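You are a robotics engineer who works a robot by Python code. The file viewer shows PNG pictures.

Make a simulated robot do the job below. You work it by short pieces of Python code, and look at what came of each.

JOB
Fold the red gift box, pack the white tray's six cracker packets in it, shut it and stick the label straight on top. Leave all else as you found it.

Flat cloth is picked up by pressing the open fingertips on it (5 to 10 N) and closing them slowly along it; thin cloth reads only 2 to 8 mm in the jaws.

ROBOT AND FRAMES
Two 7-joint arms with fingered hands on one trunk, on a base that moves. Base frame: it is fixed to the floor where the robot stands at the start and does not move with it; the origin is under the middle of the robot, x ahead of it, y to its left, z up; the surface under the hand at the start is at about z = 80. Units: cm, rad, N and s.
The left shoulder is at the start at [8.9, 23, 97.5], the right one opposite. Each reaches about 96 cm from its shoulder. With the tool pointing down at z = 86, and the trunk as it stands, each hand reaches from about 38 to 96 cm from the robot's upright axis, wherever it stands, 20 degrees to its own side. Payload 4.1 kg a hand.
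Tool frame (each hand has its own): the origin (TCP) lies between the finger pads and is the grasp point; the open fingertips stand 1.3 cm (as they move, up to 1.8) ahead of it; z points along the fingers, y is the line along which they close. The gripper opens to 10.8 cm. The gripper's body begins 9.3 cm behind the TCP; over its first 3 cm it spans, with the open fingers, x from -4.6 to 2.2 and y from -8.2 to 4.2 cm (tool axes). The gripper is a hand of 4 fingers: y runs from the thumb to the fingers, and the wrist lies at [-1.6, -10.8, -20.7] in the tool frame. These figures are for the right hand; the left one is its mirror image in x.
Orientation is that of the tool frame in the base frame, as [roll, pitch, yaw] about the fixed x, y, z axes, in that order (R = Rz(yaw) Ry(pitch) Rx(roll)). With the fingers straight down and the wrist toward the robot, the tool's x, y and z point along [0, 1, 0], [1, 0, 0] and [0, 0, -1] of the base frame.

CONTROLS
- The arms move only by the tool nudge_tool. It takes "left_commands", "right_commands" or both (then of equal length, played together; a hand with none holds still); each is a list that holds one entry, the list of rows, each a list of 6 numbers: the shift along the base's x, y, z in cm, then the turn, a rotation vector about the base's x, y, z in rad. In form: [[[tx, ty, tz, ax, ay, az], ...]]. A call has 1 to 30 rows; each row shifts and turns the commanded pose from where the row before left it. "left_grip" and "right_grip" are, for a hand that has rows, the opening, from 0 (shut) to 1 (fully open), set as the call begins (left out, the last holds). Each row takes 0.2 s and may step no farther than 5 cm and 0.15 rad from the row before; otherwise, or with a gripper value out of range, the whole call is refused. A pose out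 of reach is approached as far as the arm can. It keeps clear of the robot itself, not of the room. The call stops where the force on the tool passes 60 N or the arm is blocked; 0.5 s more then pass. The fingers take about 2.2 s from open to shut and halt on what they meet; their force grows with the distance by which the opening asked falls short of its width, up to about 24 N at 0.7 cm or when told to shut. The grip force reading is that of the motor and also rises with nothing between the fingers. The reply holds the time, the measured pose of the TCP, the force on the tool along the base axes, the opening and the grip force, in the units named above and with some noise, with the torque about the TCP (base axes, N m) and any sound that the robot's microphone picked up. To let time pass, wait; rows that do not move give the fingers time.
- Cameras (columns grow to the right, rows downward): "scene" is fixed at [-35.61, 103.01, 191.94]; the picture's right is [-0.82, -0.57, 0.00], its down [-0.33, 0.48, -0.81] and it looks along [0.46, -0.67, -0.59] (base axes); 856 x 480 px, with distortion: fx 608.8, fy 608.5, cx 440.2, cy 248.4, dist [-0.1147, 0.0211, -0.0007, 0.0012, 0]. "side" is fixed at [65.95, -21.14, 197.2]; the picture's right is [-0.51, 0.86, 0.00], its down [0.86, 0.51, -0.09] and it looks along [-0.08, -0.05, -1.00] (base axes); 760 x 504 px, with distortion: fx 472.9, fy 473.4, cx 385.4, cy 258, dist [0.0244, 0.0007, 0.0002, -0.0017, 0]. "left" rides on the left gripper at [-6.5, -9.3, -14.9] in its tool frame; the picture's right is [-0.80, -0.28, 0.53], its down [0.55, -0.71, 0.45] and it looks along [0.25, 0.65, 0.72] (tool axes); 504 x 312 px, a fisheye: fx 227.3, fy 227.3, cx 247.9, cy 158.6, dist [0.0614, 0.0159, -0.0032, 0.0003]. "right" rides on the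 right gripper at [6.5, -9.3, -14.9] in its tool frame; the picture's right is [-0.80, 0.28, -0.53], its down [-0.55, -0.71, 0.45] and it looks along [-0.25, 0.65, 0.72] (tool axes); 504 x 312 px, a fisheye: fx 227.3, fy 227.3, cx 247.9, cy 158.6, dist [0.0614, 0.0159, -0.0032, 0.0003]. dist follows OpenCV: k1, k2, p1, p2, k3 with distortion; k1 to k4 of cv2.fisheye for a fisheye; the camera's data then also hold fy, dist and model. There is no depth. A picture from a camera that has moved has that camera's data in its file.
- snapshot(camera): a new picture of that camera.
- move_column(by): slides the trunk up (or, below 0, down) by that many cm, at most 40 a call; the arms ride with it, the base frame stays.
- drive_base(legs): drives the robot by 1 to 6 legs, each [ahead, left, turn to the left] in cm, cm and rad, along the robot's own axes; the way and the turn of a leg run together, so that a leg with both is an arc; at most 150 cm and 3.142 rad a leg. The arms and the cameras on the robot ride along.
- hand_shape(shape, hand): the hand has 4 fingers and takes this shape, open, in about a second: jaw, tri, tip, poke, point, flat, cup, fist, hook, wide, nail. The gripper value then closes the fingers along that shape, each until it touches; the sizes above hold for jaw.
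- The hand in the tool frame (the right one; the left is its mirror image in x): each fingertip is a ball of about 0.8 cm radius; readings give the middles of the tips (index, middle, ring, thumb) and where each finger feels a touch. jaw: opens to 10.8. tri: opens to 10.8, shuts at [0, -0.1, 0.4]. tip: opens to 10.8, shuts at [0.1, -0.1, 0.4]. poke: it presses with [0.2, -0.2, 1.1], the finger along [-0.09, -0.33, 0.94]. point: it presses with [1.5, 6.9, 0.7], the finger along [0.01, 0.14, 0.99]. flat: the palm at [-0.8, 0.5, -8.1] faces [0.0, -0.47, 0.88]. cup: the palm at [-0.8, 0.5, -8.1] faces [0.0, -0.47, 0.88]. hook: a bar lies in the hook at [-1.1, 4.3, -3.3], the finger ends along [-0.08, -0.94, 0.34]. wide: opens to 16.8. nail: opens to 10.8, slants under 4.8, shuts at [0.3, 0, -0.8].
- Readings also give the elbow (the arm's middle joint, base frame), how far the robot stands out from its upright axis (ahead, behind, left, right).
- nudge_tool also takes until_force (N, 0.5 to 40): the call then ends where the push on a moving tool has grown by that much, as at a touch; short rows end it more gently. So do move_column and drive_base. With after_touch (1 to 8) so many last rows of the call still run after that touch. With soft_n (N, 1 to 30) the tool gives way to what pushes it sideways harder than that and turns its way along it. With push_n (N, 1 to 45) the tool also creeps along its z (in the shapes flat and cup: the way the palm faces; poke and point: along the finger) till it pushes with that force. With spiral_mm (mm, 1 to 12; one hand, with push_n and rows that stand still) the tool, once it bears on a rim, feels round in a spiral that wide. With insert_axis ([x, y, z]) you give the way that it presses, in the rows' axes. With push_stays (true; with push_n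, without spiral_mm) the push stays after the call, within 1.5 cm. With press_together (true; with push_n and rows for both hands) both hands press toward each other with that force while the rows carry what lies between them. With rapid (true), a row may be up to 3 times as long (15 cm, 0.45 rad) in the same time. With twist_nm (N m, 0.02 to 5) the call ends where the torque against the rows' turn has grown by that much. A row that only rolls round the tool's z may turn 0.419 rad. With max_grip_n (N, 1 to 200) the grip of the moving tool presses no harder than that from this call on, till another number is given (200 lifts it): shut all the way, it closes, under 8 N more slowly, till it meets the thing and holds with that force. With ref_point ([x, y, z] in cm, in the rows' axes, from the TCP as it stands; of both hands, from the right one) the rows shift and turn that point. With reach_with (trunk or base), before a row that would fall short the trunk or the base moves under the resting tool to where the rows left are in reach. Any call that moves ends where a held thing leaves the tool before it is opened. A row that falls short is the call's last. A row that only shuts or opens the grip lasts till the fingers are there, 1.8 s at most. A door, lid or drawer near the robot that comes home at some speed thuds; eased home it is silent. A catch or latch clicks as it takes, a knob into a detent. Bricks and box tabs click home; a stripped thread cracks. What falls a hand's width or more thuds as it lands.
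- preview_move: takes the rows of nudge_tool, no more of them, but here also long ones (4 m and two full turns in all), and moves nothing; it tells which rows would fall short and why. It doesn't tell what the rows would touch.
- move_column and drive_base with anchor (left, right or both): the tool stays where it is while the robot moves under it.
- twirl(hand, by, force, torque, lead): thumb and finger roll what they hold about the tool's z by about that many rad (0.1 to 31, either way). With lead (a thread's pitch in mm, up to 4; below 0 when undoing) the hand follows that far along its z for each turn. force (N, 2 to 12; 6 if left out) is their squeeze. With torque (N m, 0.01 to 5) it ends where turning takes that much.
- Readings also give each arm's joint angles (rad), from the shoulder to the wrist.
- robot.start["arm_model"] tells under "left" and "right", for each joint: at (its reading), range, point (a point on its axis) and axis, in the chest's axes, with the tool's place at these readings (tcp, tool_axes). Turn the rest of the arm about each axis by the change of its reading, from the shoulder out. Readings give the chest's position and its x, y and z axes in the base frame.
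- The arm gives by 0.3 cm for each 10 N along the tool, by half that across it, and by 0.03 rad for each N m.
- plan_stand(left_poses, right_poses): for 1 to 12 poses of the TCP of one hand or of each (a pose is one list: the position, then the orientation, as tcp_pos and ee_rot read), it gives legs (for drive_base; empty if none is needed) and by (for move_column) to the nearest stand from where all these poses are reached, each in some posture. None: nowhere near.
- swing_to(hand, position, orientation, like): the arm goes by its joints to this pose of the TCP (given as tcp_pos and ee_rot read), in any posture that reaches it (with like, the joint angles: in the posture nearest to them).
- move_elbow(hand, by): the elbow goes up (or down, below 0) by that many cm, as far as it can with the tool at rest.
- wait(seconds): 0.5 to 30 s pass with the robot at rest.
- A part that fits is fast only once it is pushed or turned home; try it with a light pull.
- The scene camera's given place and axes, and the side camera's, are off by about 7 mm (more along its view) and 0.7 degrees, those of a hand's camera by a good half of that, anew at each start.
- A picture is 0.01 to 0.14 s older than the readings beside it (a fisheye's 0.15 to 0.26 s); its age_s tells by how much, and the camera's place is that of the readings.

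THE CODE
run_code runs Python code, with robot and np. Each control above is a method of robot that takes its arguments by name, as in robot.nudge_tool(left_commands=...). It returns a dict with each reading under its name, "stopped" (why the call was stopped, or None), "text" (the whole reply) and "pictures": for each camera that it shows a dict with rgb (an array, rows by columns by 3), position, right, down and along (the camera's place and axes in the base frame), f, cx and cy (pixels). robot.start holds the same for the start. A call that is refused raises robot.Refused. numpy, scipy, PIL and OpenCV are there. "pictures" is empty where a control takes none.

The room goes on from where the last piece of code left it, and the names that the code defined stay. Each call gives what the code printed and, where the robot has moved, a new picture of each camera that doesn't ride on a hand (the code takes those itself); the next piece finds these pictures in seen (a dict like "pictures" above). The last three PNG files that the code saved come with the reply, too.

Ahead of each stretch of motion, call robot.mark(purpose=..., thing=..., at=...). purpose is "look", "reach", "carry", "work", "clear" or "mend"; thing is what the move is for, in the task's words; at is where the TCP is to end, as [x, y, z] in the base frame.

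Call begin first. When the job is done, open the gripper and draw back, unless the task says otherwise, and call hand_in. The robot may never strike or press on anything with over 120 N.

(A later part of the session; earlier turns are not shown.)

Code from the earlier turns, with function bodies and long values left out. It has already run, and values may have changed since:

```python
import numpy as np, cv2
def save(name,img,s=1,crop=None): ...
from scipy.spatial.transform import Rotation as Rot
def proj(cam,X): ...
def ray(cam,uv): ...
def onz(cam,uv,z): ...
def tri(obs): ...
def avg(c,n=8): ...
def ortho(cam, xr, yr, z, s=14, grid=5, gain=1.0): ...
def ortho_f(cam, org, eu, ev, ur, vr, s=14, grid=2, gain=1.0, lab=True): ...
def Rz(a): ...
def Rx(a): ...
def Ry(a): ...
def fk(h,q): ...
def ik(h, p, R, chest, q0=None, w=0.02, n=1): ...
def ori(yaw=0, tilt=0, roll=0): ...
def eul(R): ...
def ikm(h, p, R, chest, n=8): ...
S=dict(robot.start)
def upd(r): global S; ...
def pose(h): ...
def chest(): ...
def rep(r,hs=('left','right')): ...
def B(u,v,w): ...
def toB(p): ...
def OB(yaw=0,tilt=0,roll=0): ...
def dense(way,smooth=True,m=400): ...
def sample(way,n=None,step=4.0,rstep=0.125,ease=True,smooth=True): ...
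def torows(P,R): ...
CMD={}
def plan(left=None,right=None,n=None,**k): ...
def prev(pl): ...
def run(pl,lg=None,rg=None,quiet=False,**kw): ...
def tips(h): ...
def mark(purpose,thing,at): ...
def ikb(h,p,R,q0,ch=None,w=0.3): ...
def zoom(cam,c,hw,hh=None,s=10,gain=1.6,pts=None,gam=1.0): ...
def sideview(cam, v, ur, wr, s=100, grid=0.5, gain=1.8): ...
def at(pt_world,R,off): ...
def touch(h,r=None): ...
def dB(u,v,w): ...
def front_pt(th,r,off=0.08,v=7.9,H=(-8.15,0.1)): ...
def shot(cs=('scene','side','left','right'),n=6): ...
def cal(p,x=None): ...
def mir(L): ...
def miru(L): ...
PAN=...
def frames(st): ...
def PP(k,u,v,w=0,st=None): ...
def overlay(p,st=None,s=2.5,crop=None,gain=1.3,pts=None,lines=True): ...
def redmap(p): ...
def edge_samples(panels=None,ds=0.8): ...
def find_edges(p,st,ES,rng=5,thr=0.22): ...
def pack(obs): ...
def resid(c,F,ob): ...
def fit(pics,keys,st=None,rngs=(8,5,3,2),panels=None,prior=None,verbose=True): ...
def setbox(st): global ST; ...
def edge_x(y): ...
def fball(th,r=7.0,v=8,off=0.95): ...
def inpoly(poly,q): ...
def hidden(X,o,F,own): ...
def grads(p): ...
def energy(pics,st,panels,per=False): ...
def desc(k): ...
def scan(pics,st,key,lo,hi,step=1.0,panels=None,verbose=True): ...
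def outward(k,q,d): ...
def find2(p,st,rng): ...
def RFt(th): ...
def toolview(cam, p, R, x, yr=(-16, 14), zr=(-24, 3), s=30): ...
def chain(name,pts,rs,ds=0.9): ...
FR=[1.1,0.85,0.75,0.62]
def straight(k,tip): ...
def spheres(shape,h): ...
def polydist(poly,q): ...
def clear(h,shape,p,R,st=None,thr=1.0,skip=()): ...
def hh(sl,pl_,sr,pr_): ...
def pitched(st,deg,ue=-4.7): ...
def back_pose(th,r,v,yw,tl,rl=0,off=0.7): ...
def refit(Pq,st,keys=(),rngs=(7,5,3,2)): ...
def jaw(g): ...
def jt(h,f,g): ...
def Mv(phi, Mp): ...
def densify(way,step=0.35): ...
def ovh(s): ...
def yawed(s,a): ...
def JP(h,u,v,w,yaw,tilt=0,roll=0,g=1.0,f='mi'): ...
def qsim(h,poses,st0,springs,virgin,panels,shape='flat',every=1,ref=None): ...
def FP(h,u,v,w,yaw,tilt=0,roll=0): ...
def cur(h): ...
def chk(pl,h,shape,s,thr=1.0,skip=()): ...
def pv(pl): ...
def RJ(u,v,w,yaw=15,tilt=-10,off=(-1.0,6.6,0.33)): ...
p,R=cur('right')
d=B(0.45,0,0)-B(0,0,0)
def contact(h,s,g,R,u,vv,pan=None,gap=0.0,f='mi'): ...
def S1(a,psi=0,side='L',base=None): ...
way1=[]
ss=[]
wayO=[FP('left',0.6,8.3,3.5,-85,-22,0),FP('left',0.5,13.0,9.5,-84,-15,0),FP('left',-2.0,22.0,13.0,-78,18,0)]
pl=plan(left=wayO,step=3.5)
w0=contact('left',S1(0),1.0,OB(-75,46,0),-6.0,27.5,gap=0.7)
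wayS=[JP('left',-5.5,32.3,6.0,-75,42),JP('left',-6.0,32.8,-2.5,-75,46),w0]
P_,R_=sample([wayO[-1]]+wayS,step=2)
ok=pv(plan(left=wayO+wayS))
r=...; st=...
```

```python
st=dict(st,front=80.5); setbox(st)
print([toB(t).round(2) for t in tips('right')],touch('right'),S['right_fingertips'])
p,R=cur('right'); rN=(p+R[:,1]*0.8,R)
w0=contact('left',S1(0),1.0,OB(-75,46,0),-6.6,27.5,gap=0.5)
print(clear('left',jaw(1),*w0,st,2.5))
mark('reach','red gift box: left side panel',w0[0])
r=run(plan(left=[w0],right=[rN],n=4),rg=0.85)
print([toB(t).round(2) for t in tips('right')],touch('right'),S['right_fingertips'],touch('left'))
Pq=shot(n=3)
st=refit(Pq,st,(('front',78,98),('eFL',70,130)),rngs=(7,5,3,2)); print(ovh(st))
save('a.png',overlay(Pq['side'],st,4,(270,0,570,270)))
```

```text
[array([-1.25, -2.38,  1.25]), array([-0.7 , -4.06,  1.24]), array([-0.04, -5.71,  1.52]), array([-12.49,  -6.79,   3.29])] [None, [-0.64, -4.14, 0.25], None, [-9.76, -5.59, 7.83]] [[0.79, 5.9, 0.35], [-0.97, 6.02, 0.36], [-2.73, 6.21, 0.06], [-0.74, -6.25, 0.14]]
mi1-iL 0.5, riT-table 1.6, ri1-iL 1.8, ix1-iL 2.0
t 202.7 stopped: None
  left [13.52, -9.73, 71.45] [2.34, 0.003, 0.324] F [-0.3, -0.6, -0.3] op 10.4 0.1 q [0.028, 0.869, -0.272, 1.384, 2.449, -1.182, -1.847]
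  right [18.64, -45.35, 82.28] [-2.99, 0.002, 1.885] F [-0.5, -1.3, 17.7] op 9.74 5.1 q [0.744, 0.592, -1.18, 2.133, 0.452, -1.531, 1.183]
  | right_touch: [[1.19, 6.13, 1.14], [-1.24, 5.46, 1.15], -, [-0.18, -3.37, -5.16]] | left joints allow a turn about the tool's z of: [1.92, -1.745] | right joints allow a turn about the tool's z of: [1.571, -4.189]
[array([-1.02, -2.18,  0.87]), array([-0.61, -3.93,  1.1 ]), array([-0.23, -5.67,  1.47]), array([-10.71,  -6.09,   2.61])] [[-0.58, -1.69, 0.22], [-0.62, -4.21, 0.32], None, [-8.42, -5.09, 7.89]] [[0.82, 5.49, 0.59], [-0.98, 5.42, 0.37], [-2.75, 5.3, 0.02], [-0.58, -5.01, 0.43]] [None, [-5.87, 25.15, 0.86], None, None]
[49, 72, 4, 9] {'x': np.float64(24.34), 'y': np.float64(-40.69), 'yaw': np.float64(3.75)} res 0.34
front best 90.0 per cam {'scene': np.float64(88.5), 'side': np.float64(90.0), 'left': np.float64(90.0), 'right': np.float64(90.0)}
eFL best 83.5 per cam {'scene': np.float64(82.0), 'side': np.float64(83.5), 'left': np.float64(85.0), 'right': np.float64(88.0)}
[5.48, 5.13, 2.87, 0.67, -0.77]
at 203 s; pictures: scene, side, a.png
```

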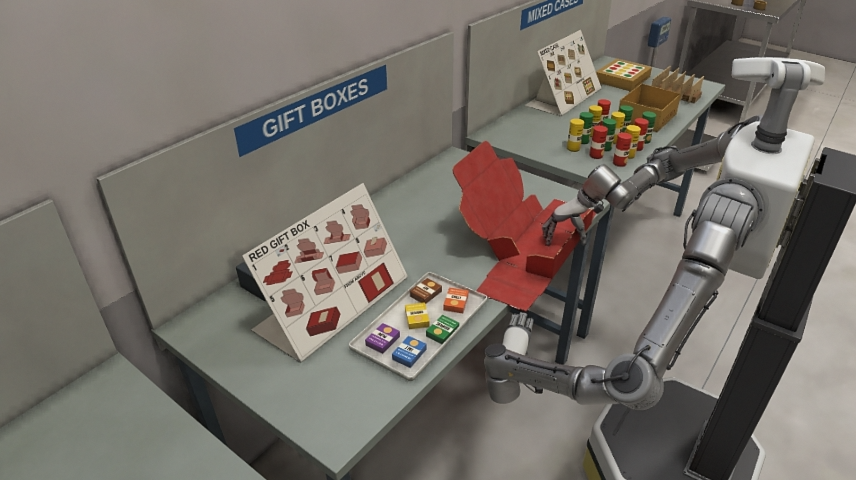

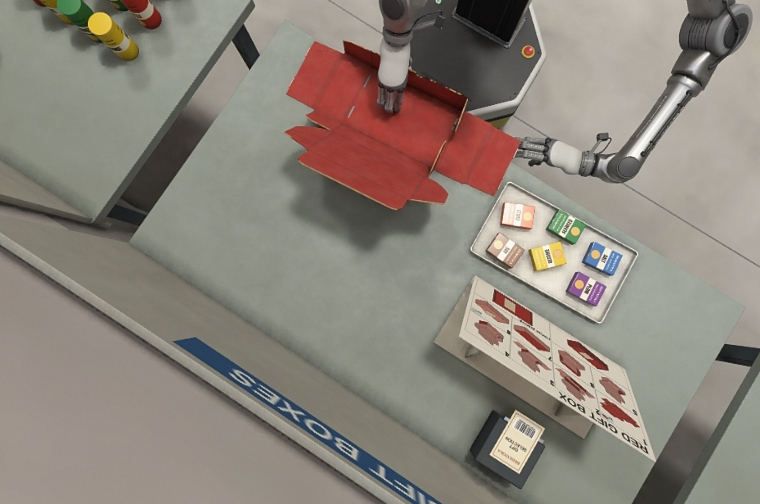

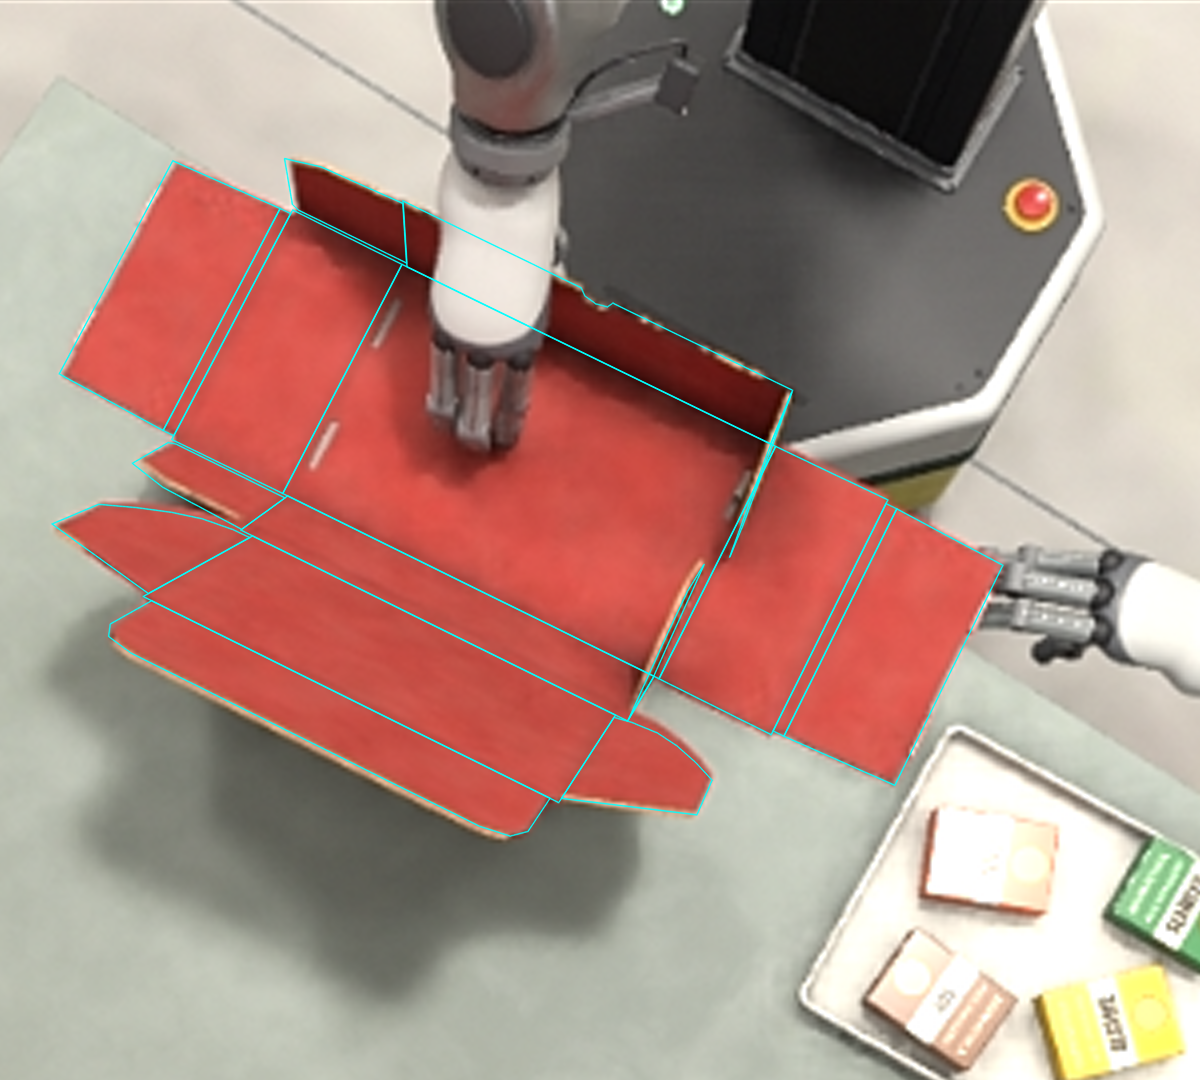

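```python
setbox(st)
way1=[];ss=[]
for a,u,vv,yaw,tilt in [(0,-6.6,27.5,-75,46),(12,-6.5,27.4,-75,46),(26,-6.2,27.3,-77,46),(40,-5.5,27.3,-80,46),(54,-4.0,27.4,-84,46),(68,-2.2,27.4,-88,46),(80,-1.0,27.4,-90,46),(88,-0.7,27.4,-90,46)]:
    s=S1(a); w=contact('left',s,1.0,OB(yaw,tilt,0),u,vv); way1.append(w); ss.append(s)
    print(a,clear('left',jaw(1),*w,s,2.0))
pl=plan(left=way1,step=2.0)
if pv(pl):
    mark('work','red gift box: raise the left side wall',way1[-1][0])
    r=run(pl)
    print([toB(t).round(2) for t in tips('left')],touch('left'),S['right_ft_force'],touch('right'))
    Pq=shot(n=3)
    st=dict(st,oL=88); st=fit(list(Pq.values()),['x','y','yaw'],st,panels=['iR','front','eFR','eBR'],rngs=(5,3,2))
    for k,lo,hi in (('oL',60,100),('sL',-10,30),('front',78,98)): st=scan(list(Pq.values()),st,k,lo,hi,1.5)
    save('a.png',overlay(Pq['side'],st,4,(270,0,570,270)))
    save('b.png',np.hstack([overlay(Pq['left'],st,2,None,1.0),overlay(Pq['right'],st,2,None,1.0)]))
```

```text
0 mi1-iL -0.0, ri1-iL 1.3, ix1-iL 1.5, riT-table 1.7
12 mi1-iL -0.0, ri1-iL 1.1, ix1-iL 1.2, riT-table 1.7
26 mi1-iL -0.0, ix1-iL 0.7, ri2-iL 0.8
40 mi1-iL -0.0, ixT-iL 0.3, riT-iL 0.7
54 ixT-iL -0.0, mi2-iL 0.1, riT-iL 0.4
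68 ixT-iL -0.0, miT-iL 0.1, riT-iL 0.3
80 ixT-iL -0.0, miT-iL -0.0, riT-iL 0.2
88 ixT-iL -0.0, miT-iL -0.0, riT-iL 0.3
16 rows: every row is in reach
left fingertips at the last pose, as now bent (base frame): [[20.7, -26.1, 94.1], [22.6, -26.0, 94.2], [24.3, -25.7, 94.5], [21.8, -17.4, 85.5]]
t 206.3 stopped: None
  left [21.26, -21.6, 90.15] [2.339, -0.001, 0.061] F [0.2, 0.7, -0.3] op 10.45 0.0 q [0.353, 0.944, -0.351, 1.719, 2.377, -1.096, -1.372]
  | left_touch: [[-0.79, 6.8, 0.91], [1.46, 6.33, 1.31], -, -] | right_touch: [[1.27, 5.95, 1.01], [-1.16, 5.24, 1.16], -, [-0.2, -3.54, -5.11]] | left joints allow a turn about the tool's z of: [2.269, -0.873]
[array([-2.78, 14.75, 14.28]), array([-0.87, 14.65, 14.3 ]), array([ 0.85, 15.03, 14.62]), array([-1.08, 23.34,  5.71])] [[-2.64, 13.87, 14.41], [-0.39, 13.9, 13.79], None, None] [2.0, 1.7, 16.6] [[-0.59, -1.71, 0.42], [-0.7, -4.24, 0.38], None, [-8.46, -5.2, 7.88]]
[42, 58, 29, 0] {'x': np.float64(24.48), 'y': np.float64(-40.45), 'yaw': np.float64(3.17)} res 0.23
oL best 87.0 per cam {'scene': np.float64(88.5), 'side': np.float64(87.0), 'left': np.float64(70.5), 'right': np.float64(99.0)}
sL best 2.0 per cam {'scene': np.float64(3.5), 'side': np.float64(2.0), 'left': np.float64(0.5), 'right': np.float64(-10.0)}
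front best 87.0 per cam {'scene': np.float64(85.5), 'side': np.float64(88.5), 'left': np.float64(88.5), 'right': np.float64(87.0)}
at 206 s; pictures: scene, side, a.png
```

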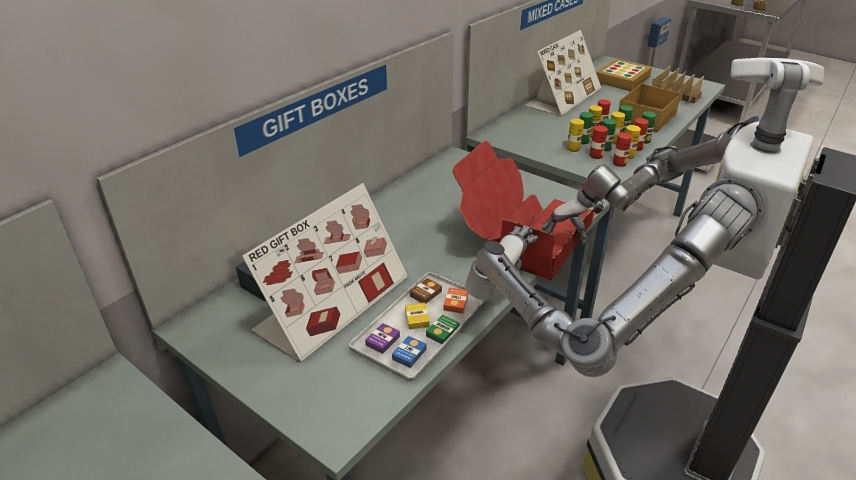

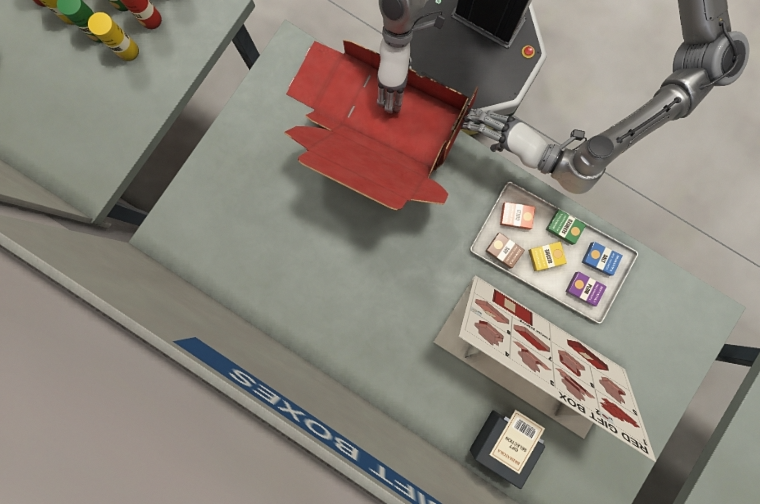

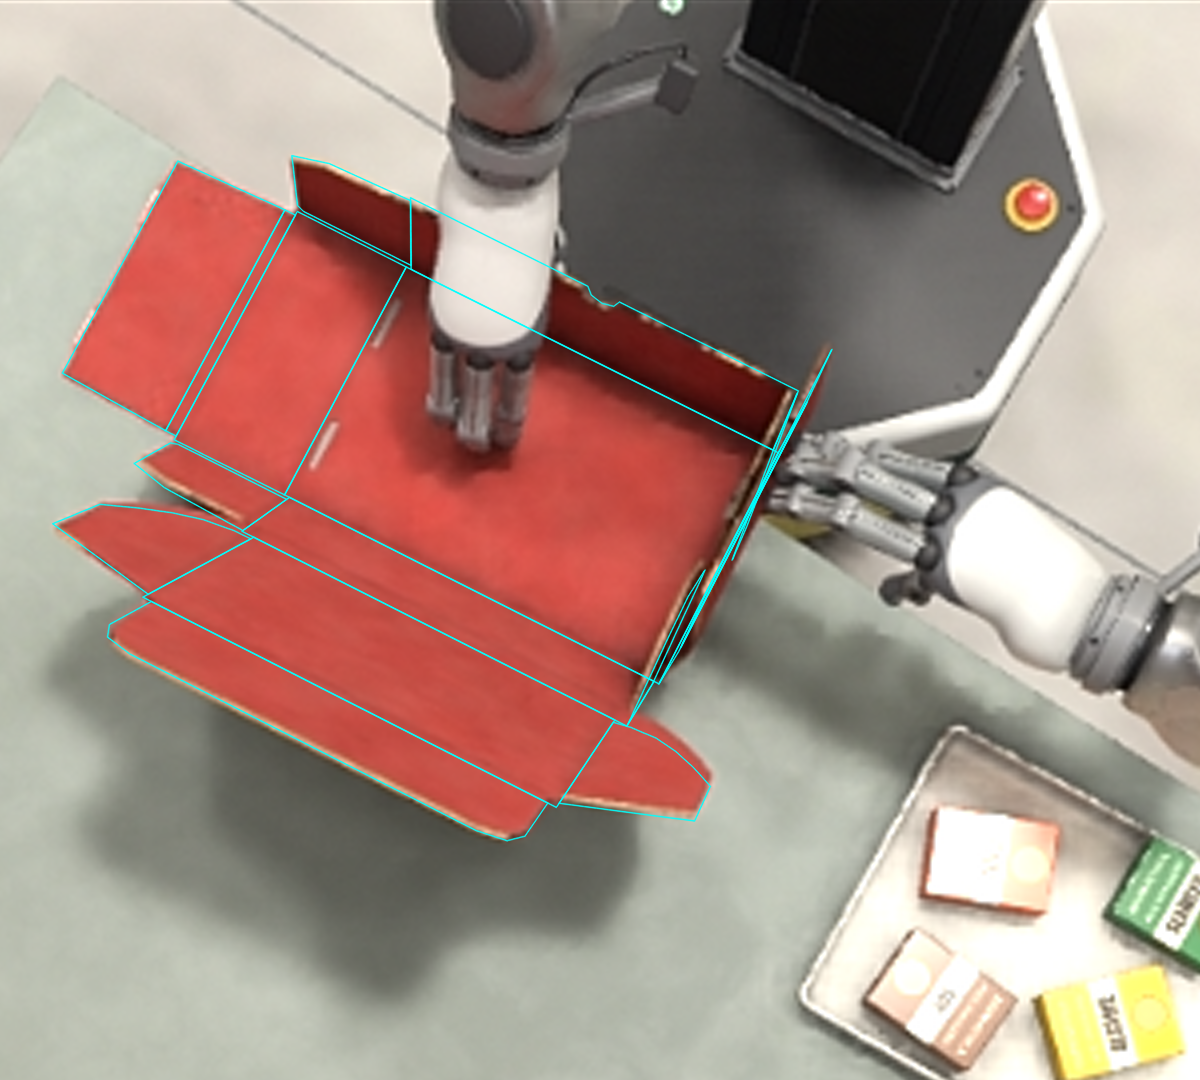

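View /workdir/runs/start0/b.png

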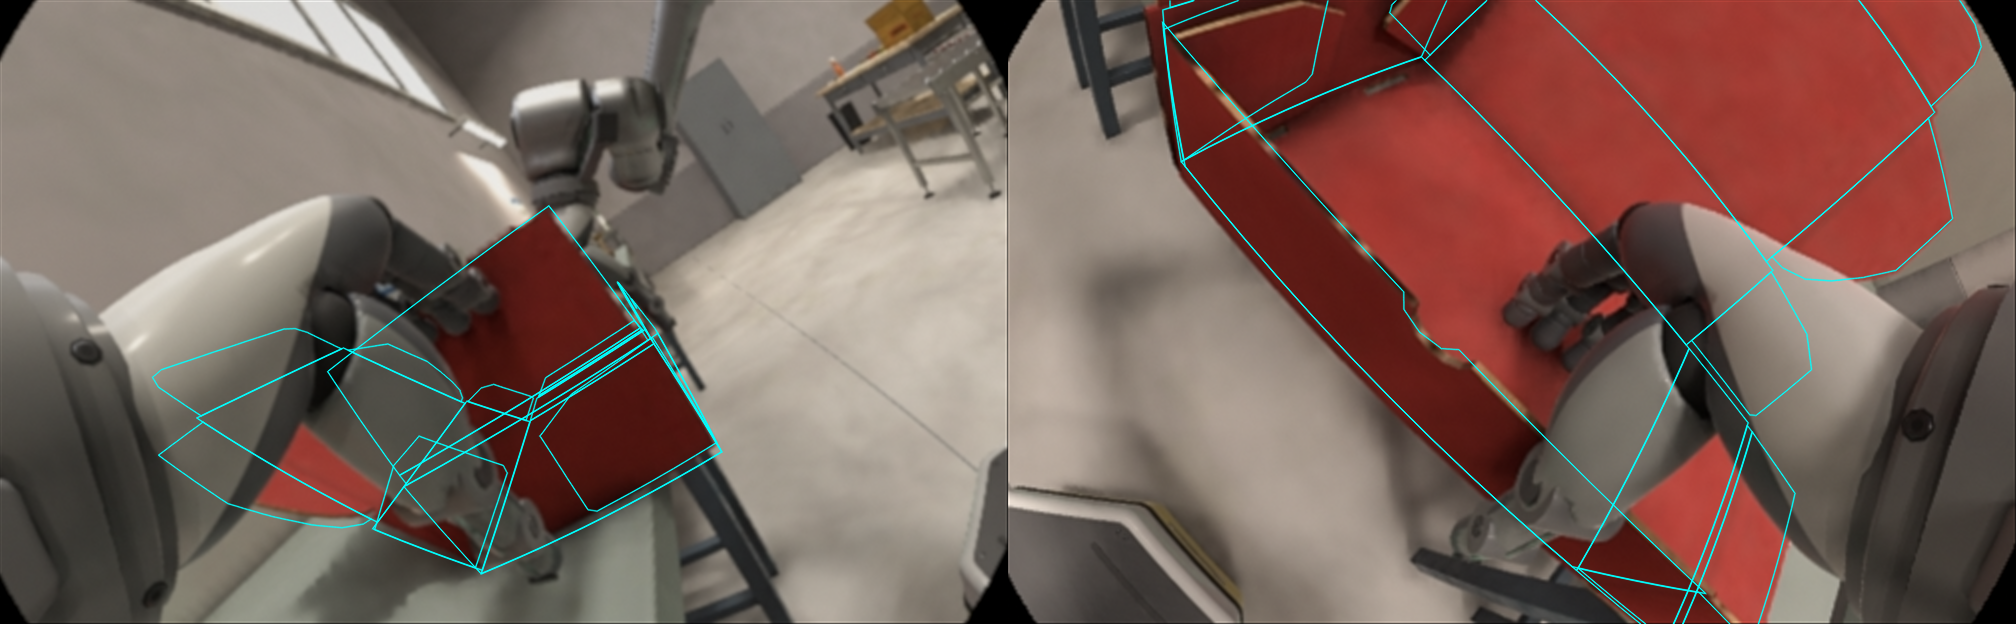

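```python
st=dict(st,x=24.36,y=-40.66,yaw=3.65,front=89,oL=90,sL=0,iL=0,eFL=90); setbox(st)
def rowsof(h,way):
    P=np.array([cur(h)[0]]+[w[0] for w in way]); R=Rot.from_matrix(np.array([cur(h)[1]]+[w[1] for w in way])); return {h:(P,R)}
way2=[]
for a,psi,g,tilt in [(89,0,0.95,46),(90,1,0.86,46),(91,4,0.77,45.5),(91,9,0.68,45),(91,16,0.66,44),(91,24,0.66,42.5),(91,32,0.66,41),(91,39,0.66,39.5),(91,45,0.66,38),(91,48,0.66,37.5)]:
    s=S1(a,psi); w=contact('left',s,g,OB(-90,tilt,0),-0.7,27.6); way2.append(w)
    print(psi,toB(w[0]+w[1]@jt('left','mi',g)).round(1),toB(w[0]+w[1]@jt('left','th',g)).round(1),clear('left',jaw(g),*w,s,1.5))
pl=rowsof('left',way2)
if pv(pl):
    mark('work','red gift box: roll the left inner wall over',way2[-1][0])
    r=run(pl,lg=0.66)
    print([toB(t).round(2) for t in tips('left')],touch('left'),S['right_ft_force'],touch('right'))
    Pq=shot(n=4); st=S1(91,48)
    for k,lo,hi in (('oL',80,125),('sL',-10,70),('iL',-10,70),('front',78,98),('back',45,80),('eBL',80,150)): st=scan(list(Pq.values()),st,k,lo,hi,1.5)
    save('a.png',overlay(Pq['side'],st,6,(350,40,530,220),lines=False))
    save('b.png',np.hstack([overlay(Pq['left'],st,2,None,1.4,lines=False),overlay(Pq['right'],st,2,None,1.4,lines=False)]))
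    save('c.png',overlay(Pq['scene'],st,7,(450,170,620,310),lines=False))
```

```text
0 [-0.7 14.4 14.4] [-1.  22.6  6.1] ixT-iL -0.0, miT-iL -0.0, riT-iL 0.3
1 [-0.7 14.  14.5] [-1.1 21.6  6.8] ixT-iL -0.0, miT-iL -0.0, riT-iL 0.3
4 [-0.7 13.4 14.5] [-1.2 20.4  7.6] ixT-iL -0.0, miT-iL -0.0, riT-iL 0.3
9 [-0.7 12.9 14.5] [-1.3 19.3  8.3] ixT-iL -0.0, miT-iL -0.0, riT-iL 0.3
16 [-0.7 12.1 14.4] [-1.3 18.5  8.5] ixT-iL -0.0, miT-iL -0.0, riT-iL 0.3
24 [-0.7 11.3 14.2] [-1.3 17.8  8.5] ixT-iL -0.0, miT-iL -0.0, riT-iL 0.3
32 [-0.7 10.5 13.9] [-1.3 17.1  8.4] ixT-iL -0.0, miT-iL -0.0, riT-iL 0.4
39 [-0.7  9.8 13.6] [-1.3 16.6  8.2] ixT-iL -0.0, miT-iL -0.0, riT-iL 0.4
45 [-0.7  9.3 13.2] [-1.3 16.2  8. ] ixT-iL -0.0, miT-iL -0.0, riT-iL 0.4
48 [-0.7  9.  13. ] [-1.3 16.   7.9] ixT-iL -0.0, miT-iL -0.0, riT-iL 0.4
10 rows: every row is in reach
left fingertips at the last pose, as now bent (base frame): [[21.2, -33.1, 94.1], [23.1, -33.0, 94.1], [24.8, -32.7, 94.5], [22.2, -23.2, 86.9]]
t 208.8 stopped: stopped in row 10 (right hand): the held thing left the tool; the commanded pose is now the measured one
  left [21.77, -27.43, 91.05] [2.464, 0.001, 0.058] F [-0.4, 0.9, 1.8] op 7.27 0.1 q [0.468, 0.96, -0.508, 1.876, 2.196, -0.913, -1.161]
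  | left_touch: [-, [1.45, 4.4, 1.28], -, -] | right_touch: [-, [-1.11, 5.4, 1.28], -, -] | left joints allow a turn about the tool's z of: [2.618, -0.524] | stopped in row 10 (right hand): the held thing left the tool; the commanded pose is now the measured one
[array([-2.57,  9.54, 13.52]), array([-0.77,  9.66, 13.49]), array([ 0.97,  9.98, 13.88]), array([-1.25, 16.55,  8.12])] [None, [-0.31, 9.13, 12.81], None, None] [-0.1, 0.1, 3.8] [None, [-0.41, -4.34, 0.24], None, None]
oL best 89.0 per cam {'scene': np.float64(92.0), 'side': np.float64(89.0), 'left': np.float64(83.0), 'right': np.float64(125.0)}
sL best 18.5 per cam {'scene': np.float64(14.0), 'side': np.float64(20.0), 'left': np.float64(17.0), 'right': np.float64(42.5)}
iL best 24.5 per cam {'scene': np.float64(20.0), 'side': np.float64(26.0), 'left': np.float64(21.5), 'right': np.float64(51.5)}
front best 87.0 per cam {'scene': np.float64(87.0), 'side': np.float64(88.5), 'left': np.float64(79.5), 'right': np.float64(88.5)}
back best 51.0 per cam {'scene': np.float64(51.0), 'side': np.float64(51.0), 'left': np.float64(72.0), 'right': np.float64(51.0)}
eBL best 84.5 per cam {'scene': np.float64(89.0), 'side': np.float64(84.5), 'left': np.float64(81.5), 'right': np.float64(113.0)}
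at 209 s; pictures: scene, side, a.png, c.png
```

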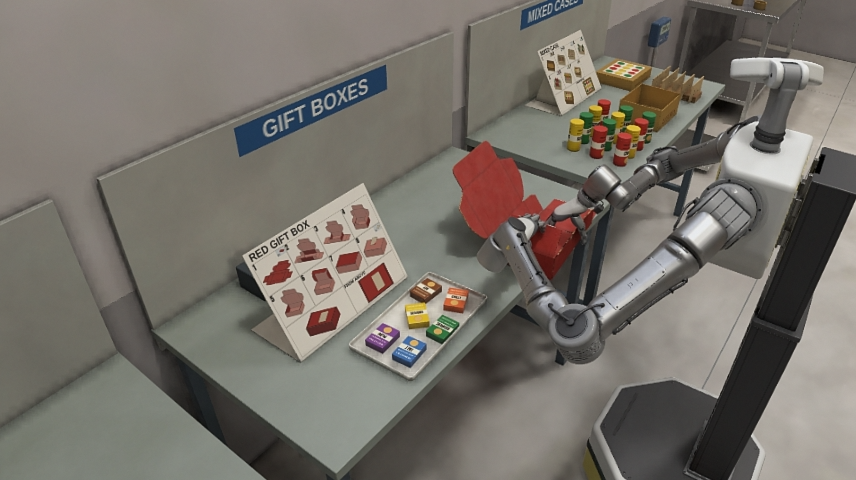

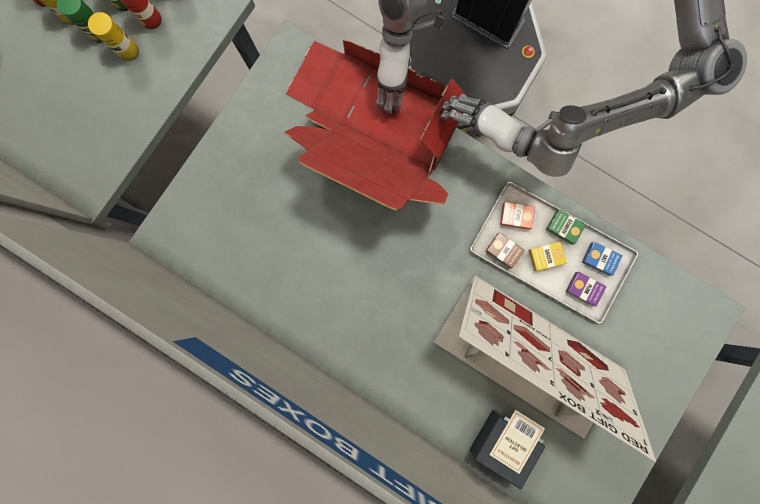

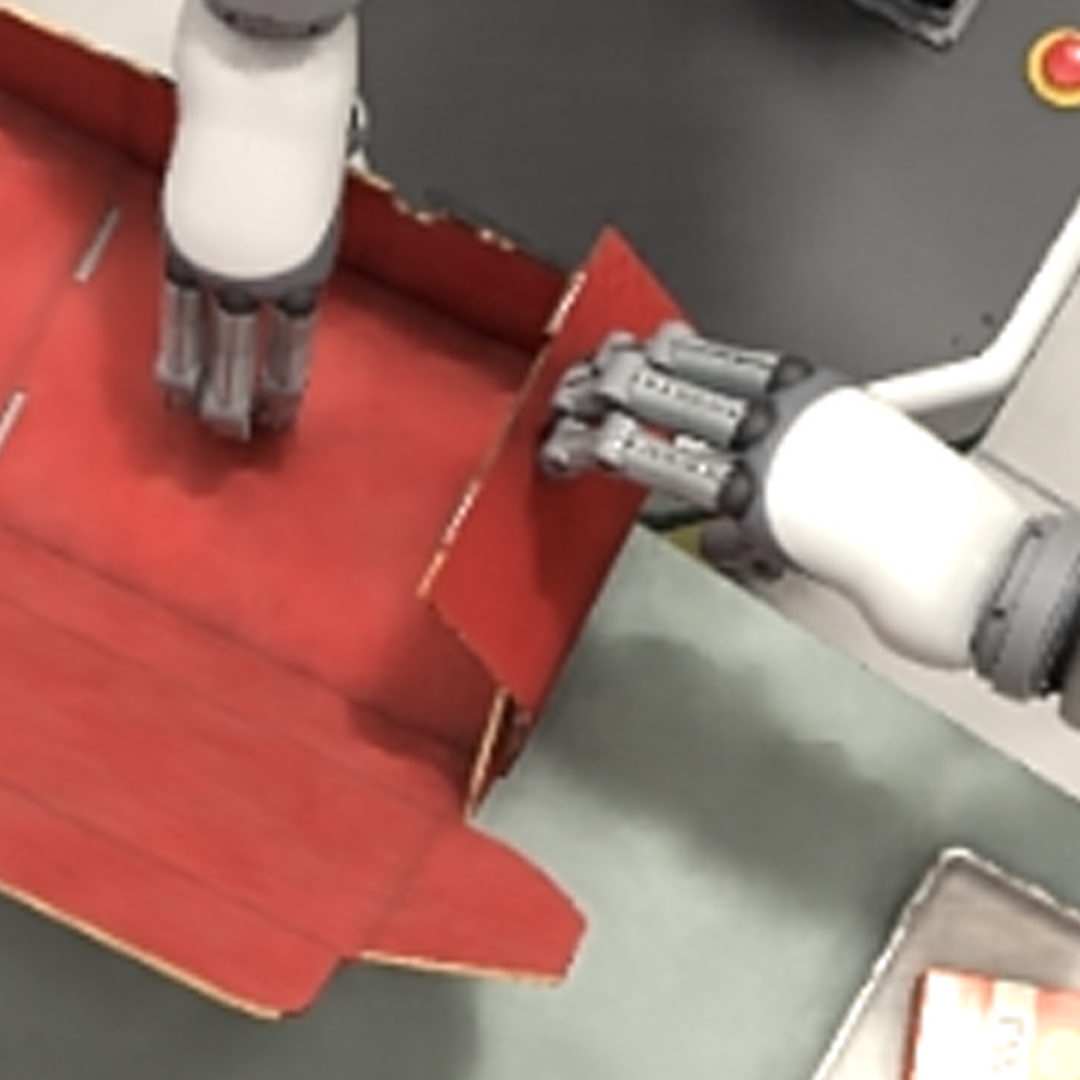

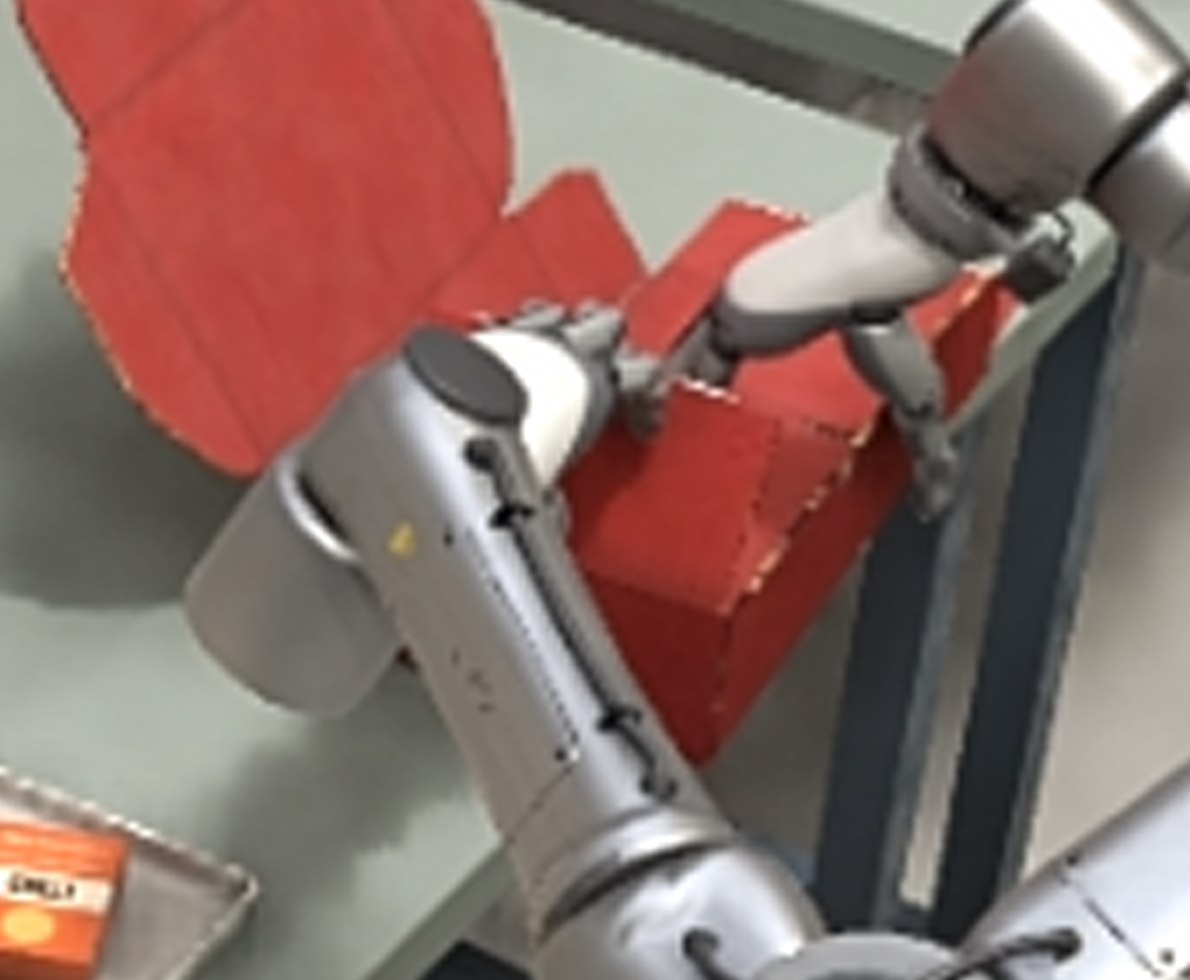

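View /workdir/runs/start0/b.png

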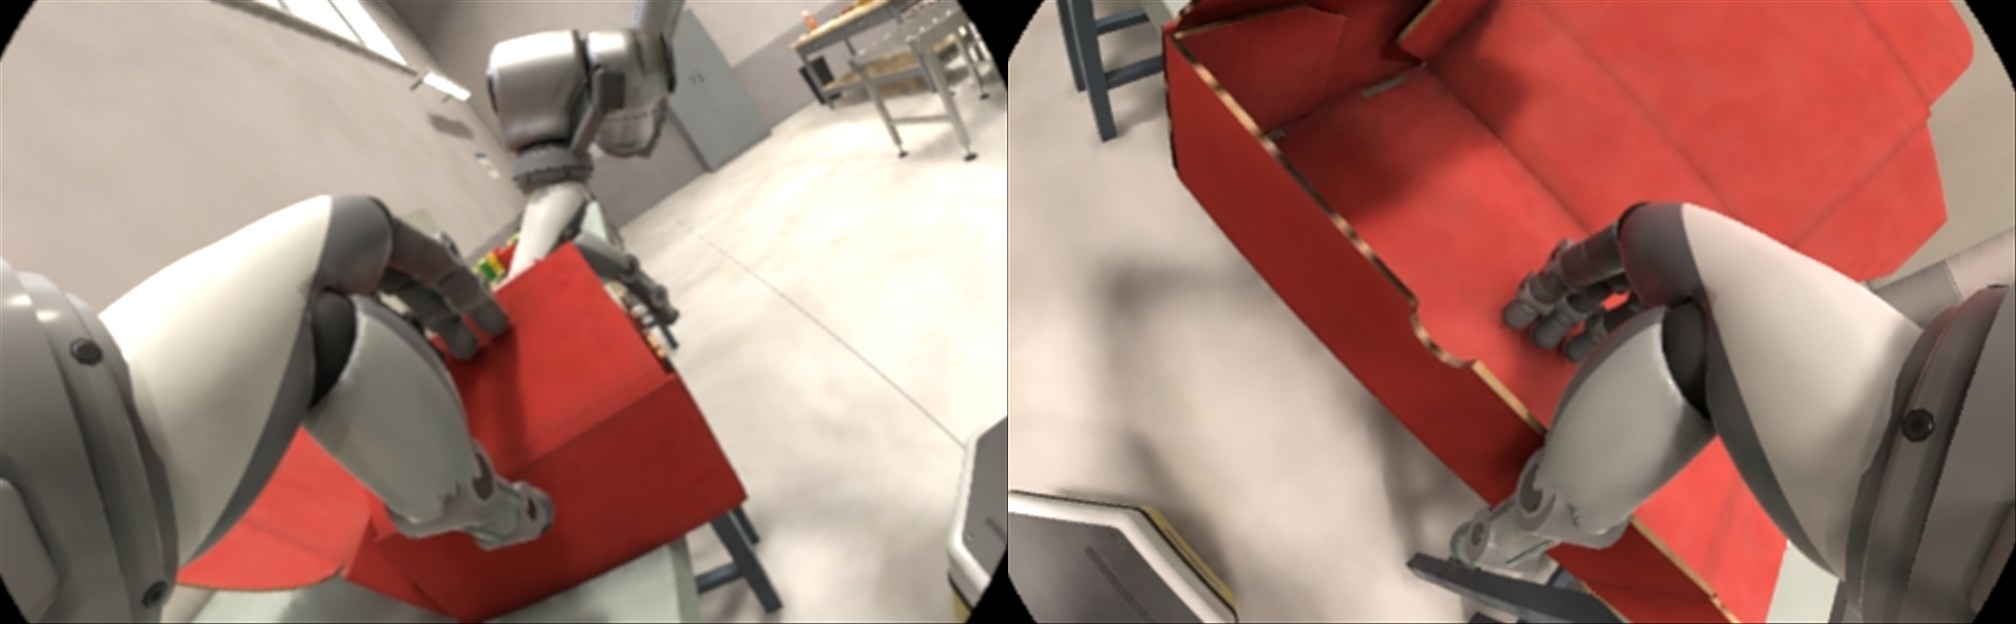

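View /workdir/runs/start0/c.png

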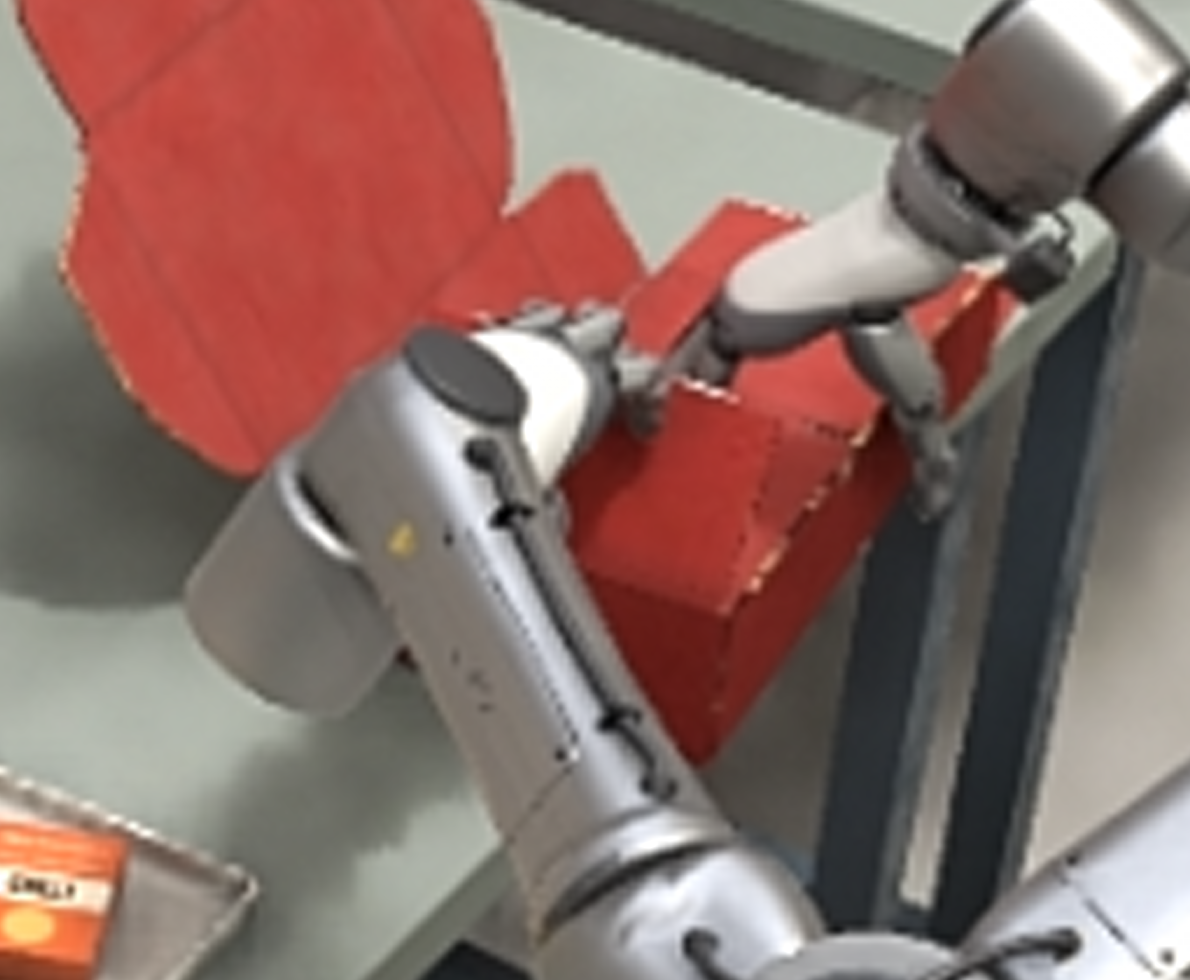

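```python
CMD.clear(); st=dict(st,oL=91,front=88.5,eBL=100)
way2=[]; g=0.66
for a,psi,tilt in [(91,48,37),(91,55,35),(91,62,33),(91,68,31)]:
    s=S1(a,psi); w=contact('left',s,g,OB(-90,tilt,0),-0.7,27.6); way2.append(w)
    print(psi,toB(w[0]+w[1]@jt('left','mi',g)).round(1),toB(w[0]+w[1]@jt('left','th',g)).round(1),clear('left',jaw(g),*w,s,1.5))
p,R=pose('right'); pl=rowsof('left',way2); pl.update(rowsof('right',[(p+[0,0,-z],R) for z in (0.35,0.55,0.55,0.55)]))
mark('work','red gift box: roll the left inner wall over',way2[-1][0])
r=run(pl)
print([toB(t).round(2) for t in tips('left')],touch('left'),S['right_ft_force'],touch('right'))
Pq=shot(n=4); st=S1(91,68)
for k,lo,hi in (('oL',80,125),('sL',10,70),('iL',10,70),('front',78,98),('back',45,80)): st=scan(list(Pq.values()),st,k,lo,hi,1.5)
save('a.png',overlay(Pq['side'],st,6,(350,40,530,220),lines=False))
save('b.png',np.hstack([overlay(Pq['left'],st,2,None,1.4,lines=False),overlay(Pq['right'],st,2,None,1.4,lines=False)]))
```

```text
48 [-0.7  9.  13. ] [-1.3 16.   7.9] ixT-iL -0.0, miT-iL -0.0, riT-iL 0.4
55 [-0.7  8.5 12.5] [-1.3 15.7  7.7] ixT-iL -0.0, miT-iL -0.0, riT-iL 0.4
62 [-0.7  8.  12. ] [-1.3 15.3  7.4] ixT-iL -0.0, miT-iL -0.0, riT-iL 0.4, thT-oL 1.3, thT-sL 1.3
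68 [-0.7  7.6 11.4] [-1.3 15.1  7.1] ixT-iL -0.0, miT-iL -0.0, riT-iL 0.4, thT-oL 1.1, thT-sL 1.2, thT-eFL 1.3
t 210.1 stopped: None
  left [21.86, -29.11, 89.69] [2.593, 0.002, 0.065] F [-0.6, 1.8, 3.0] op 7.22 0.0 q [0.548, 0.976, -0.634, 1.932, 2.03, -0.84, -1.005]
  right [18.89, -45.41, 82.21] [-3.009, 0.004, 1.884] F [-0.7, -1.1, 8.9] op 8.95 0.1 q [0.742, 0.59, -1.185, 2.135, 0.428, -1.527, 1.187]
  | left_touch: [-, [1.24, 4.33, 1.32], -, -] | right_touch: [-, [-1.13, 5.39, 1.22], -, -] | left joints allow a turn about the tool's z of: [2.793, -0.349] | right joints allow a turn about the tool's z of: [0.698, -3.665]
[array([-2.62,  7.78, 11.57]), array([-0.83,  7.81, 11.52]), array([ 0.98,  7.98, 12.06]), array([-1.29, 15.22,  7.19])] [None, [-0.51, 7.3, 10.82], None, None] [-0.7, -1.1, 8.9] [None, [-0.46, -4.22, 0.29], None, None]
oL best 92.0 per cam {'scene': np.float64(92.0), 'side': np.float64(89.0), 'left': np.float64(84.5), 'right': np.float64(123.5)}
sL best 32.5 per cam {'scene': np.float64(29.5), 'side': np.float64(29.5), 'left': np.float64(26.5), 'right': np.float64(32.5)}
iL best 34.0 per cam {'scene': np.float64(31.0), 'side': np.float64(31.0), 'left': np.float64(29.5), 'right': np.float64(34.0)}
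front best 87.0 per cam {'scene': np.float64(87.0), 'side': np.float64(88.5), 'left': np.float64(91.5), 'right': np.float64(87.0)}
back best 51.0 per cam {'scene': np.float64(51.0), 'side': np.float64(51.0), 'left': np.float64(57.0), 'right': np.float64(51.0)}
at 210 s; pictures: scene, side, a.png
```

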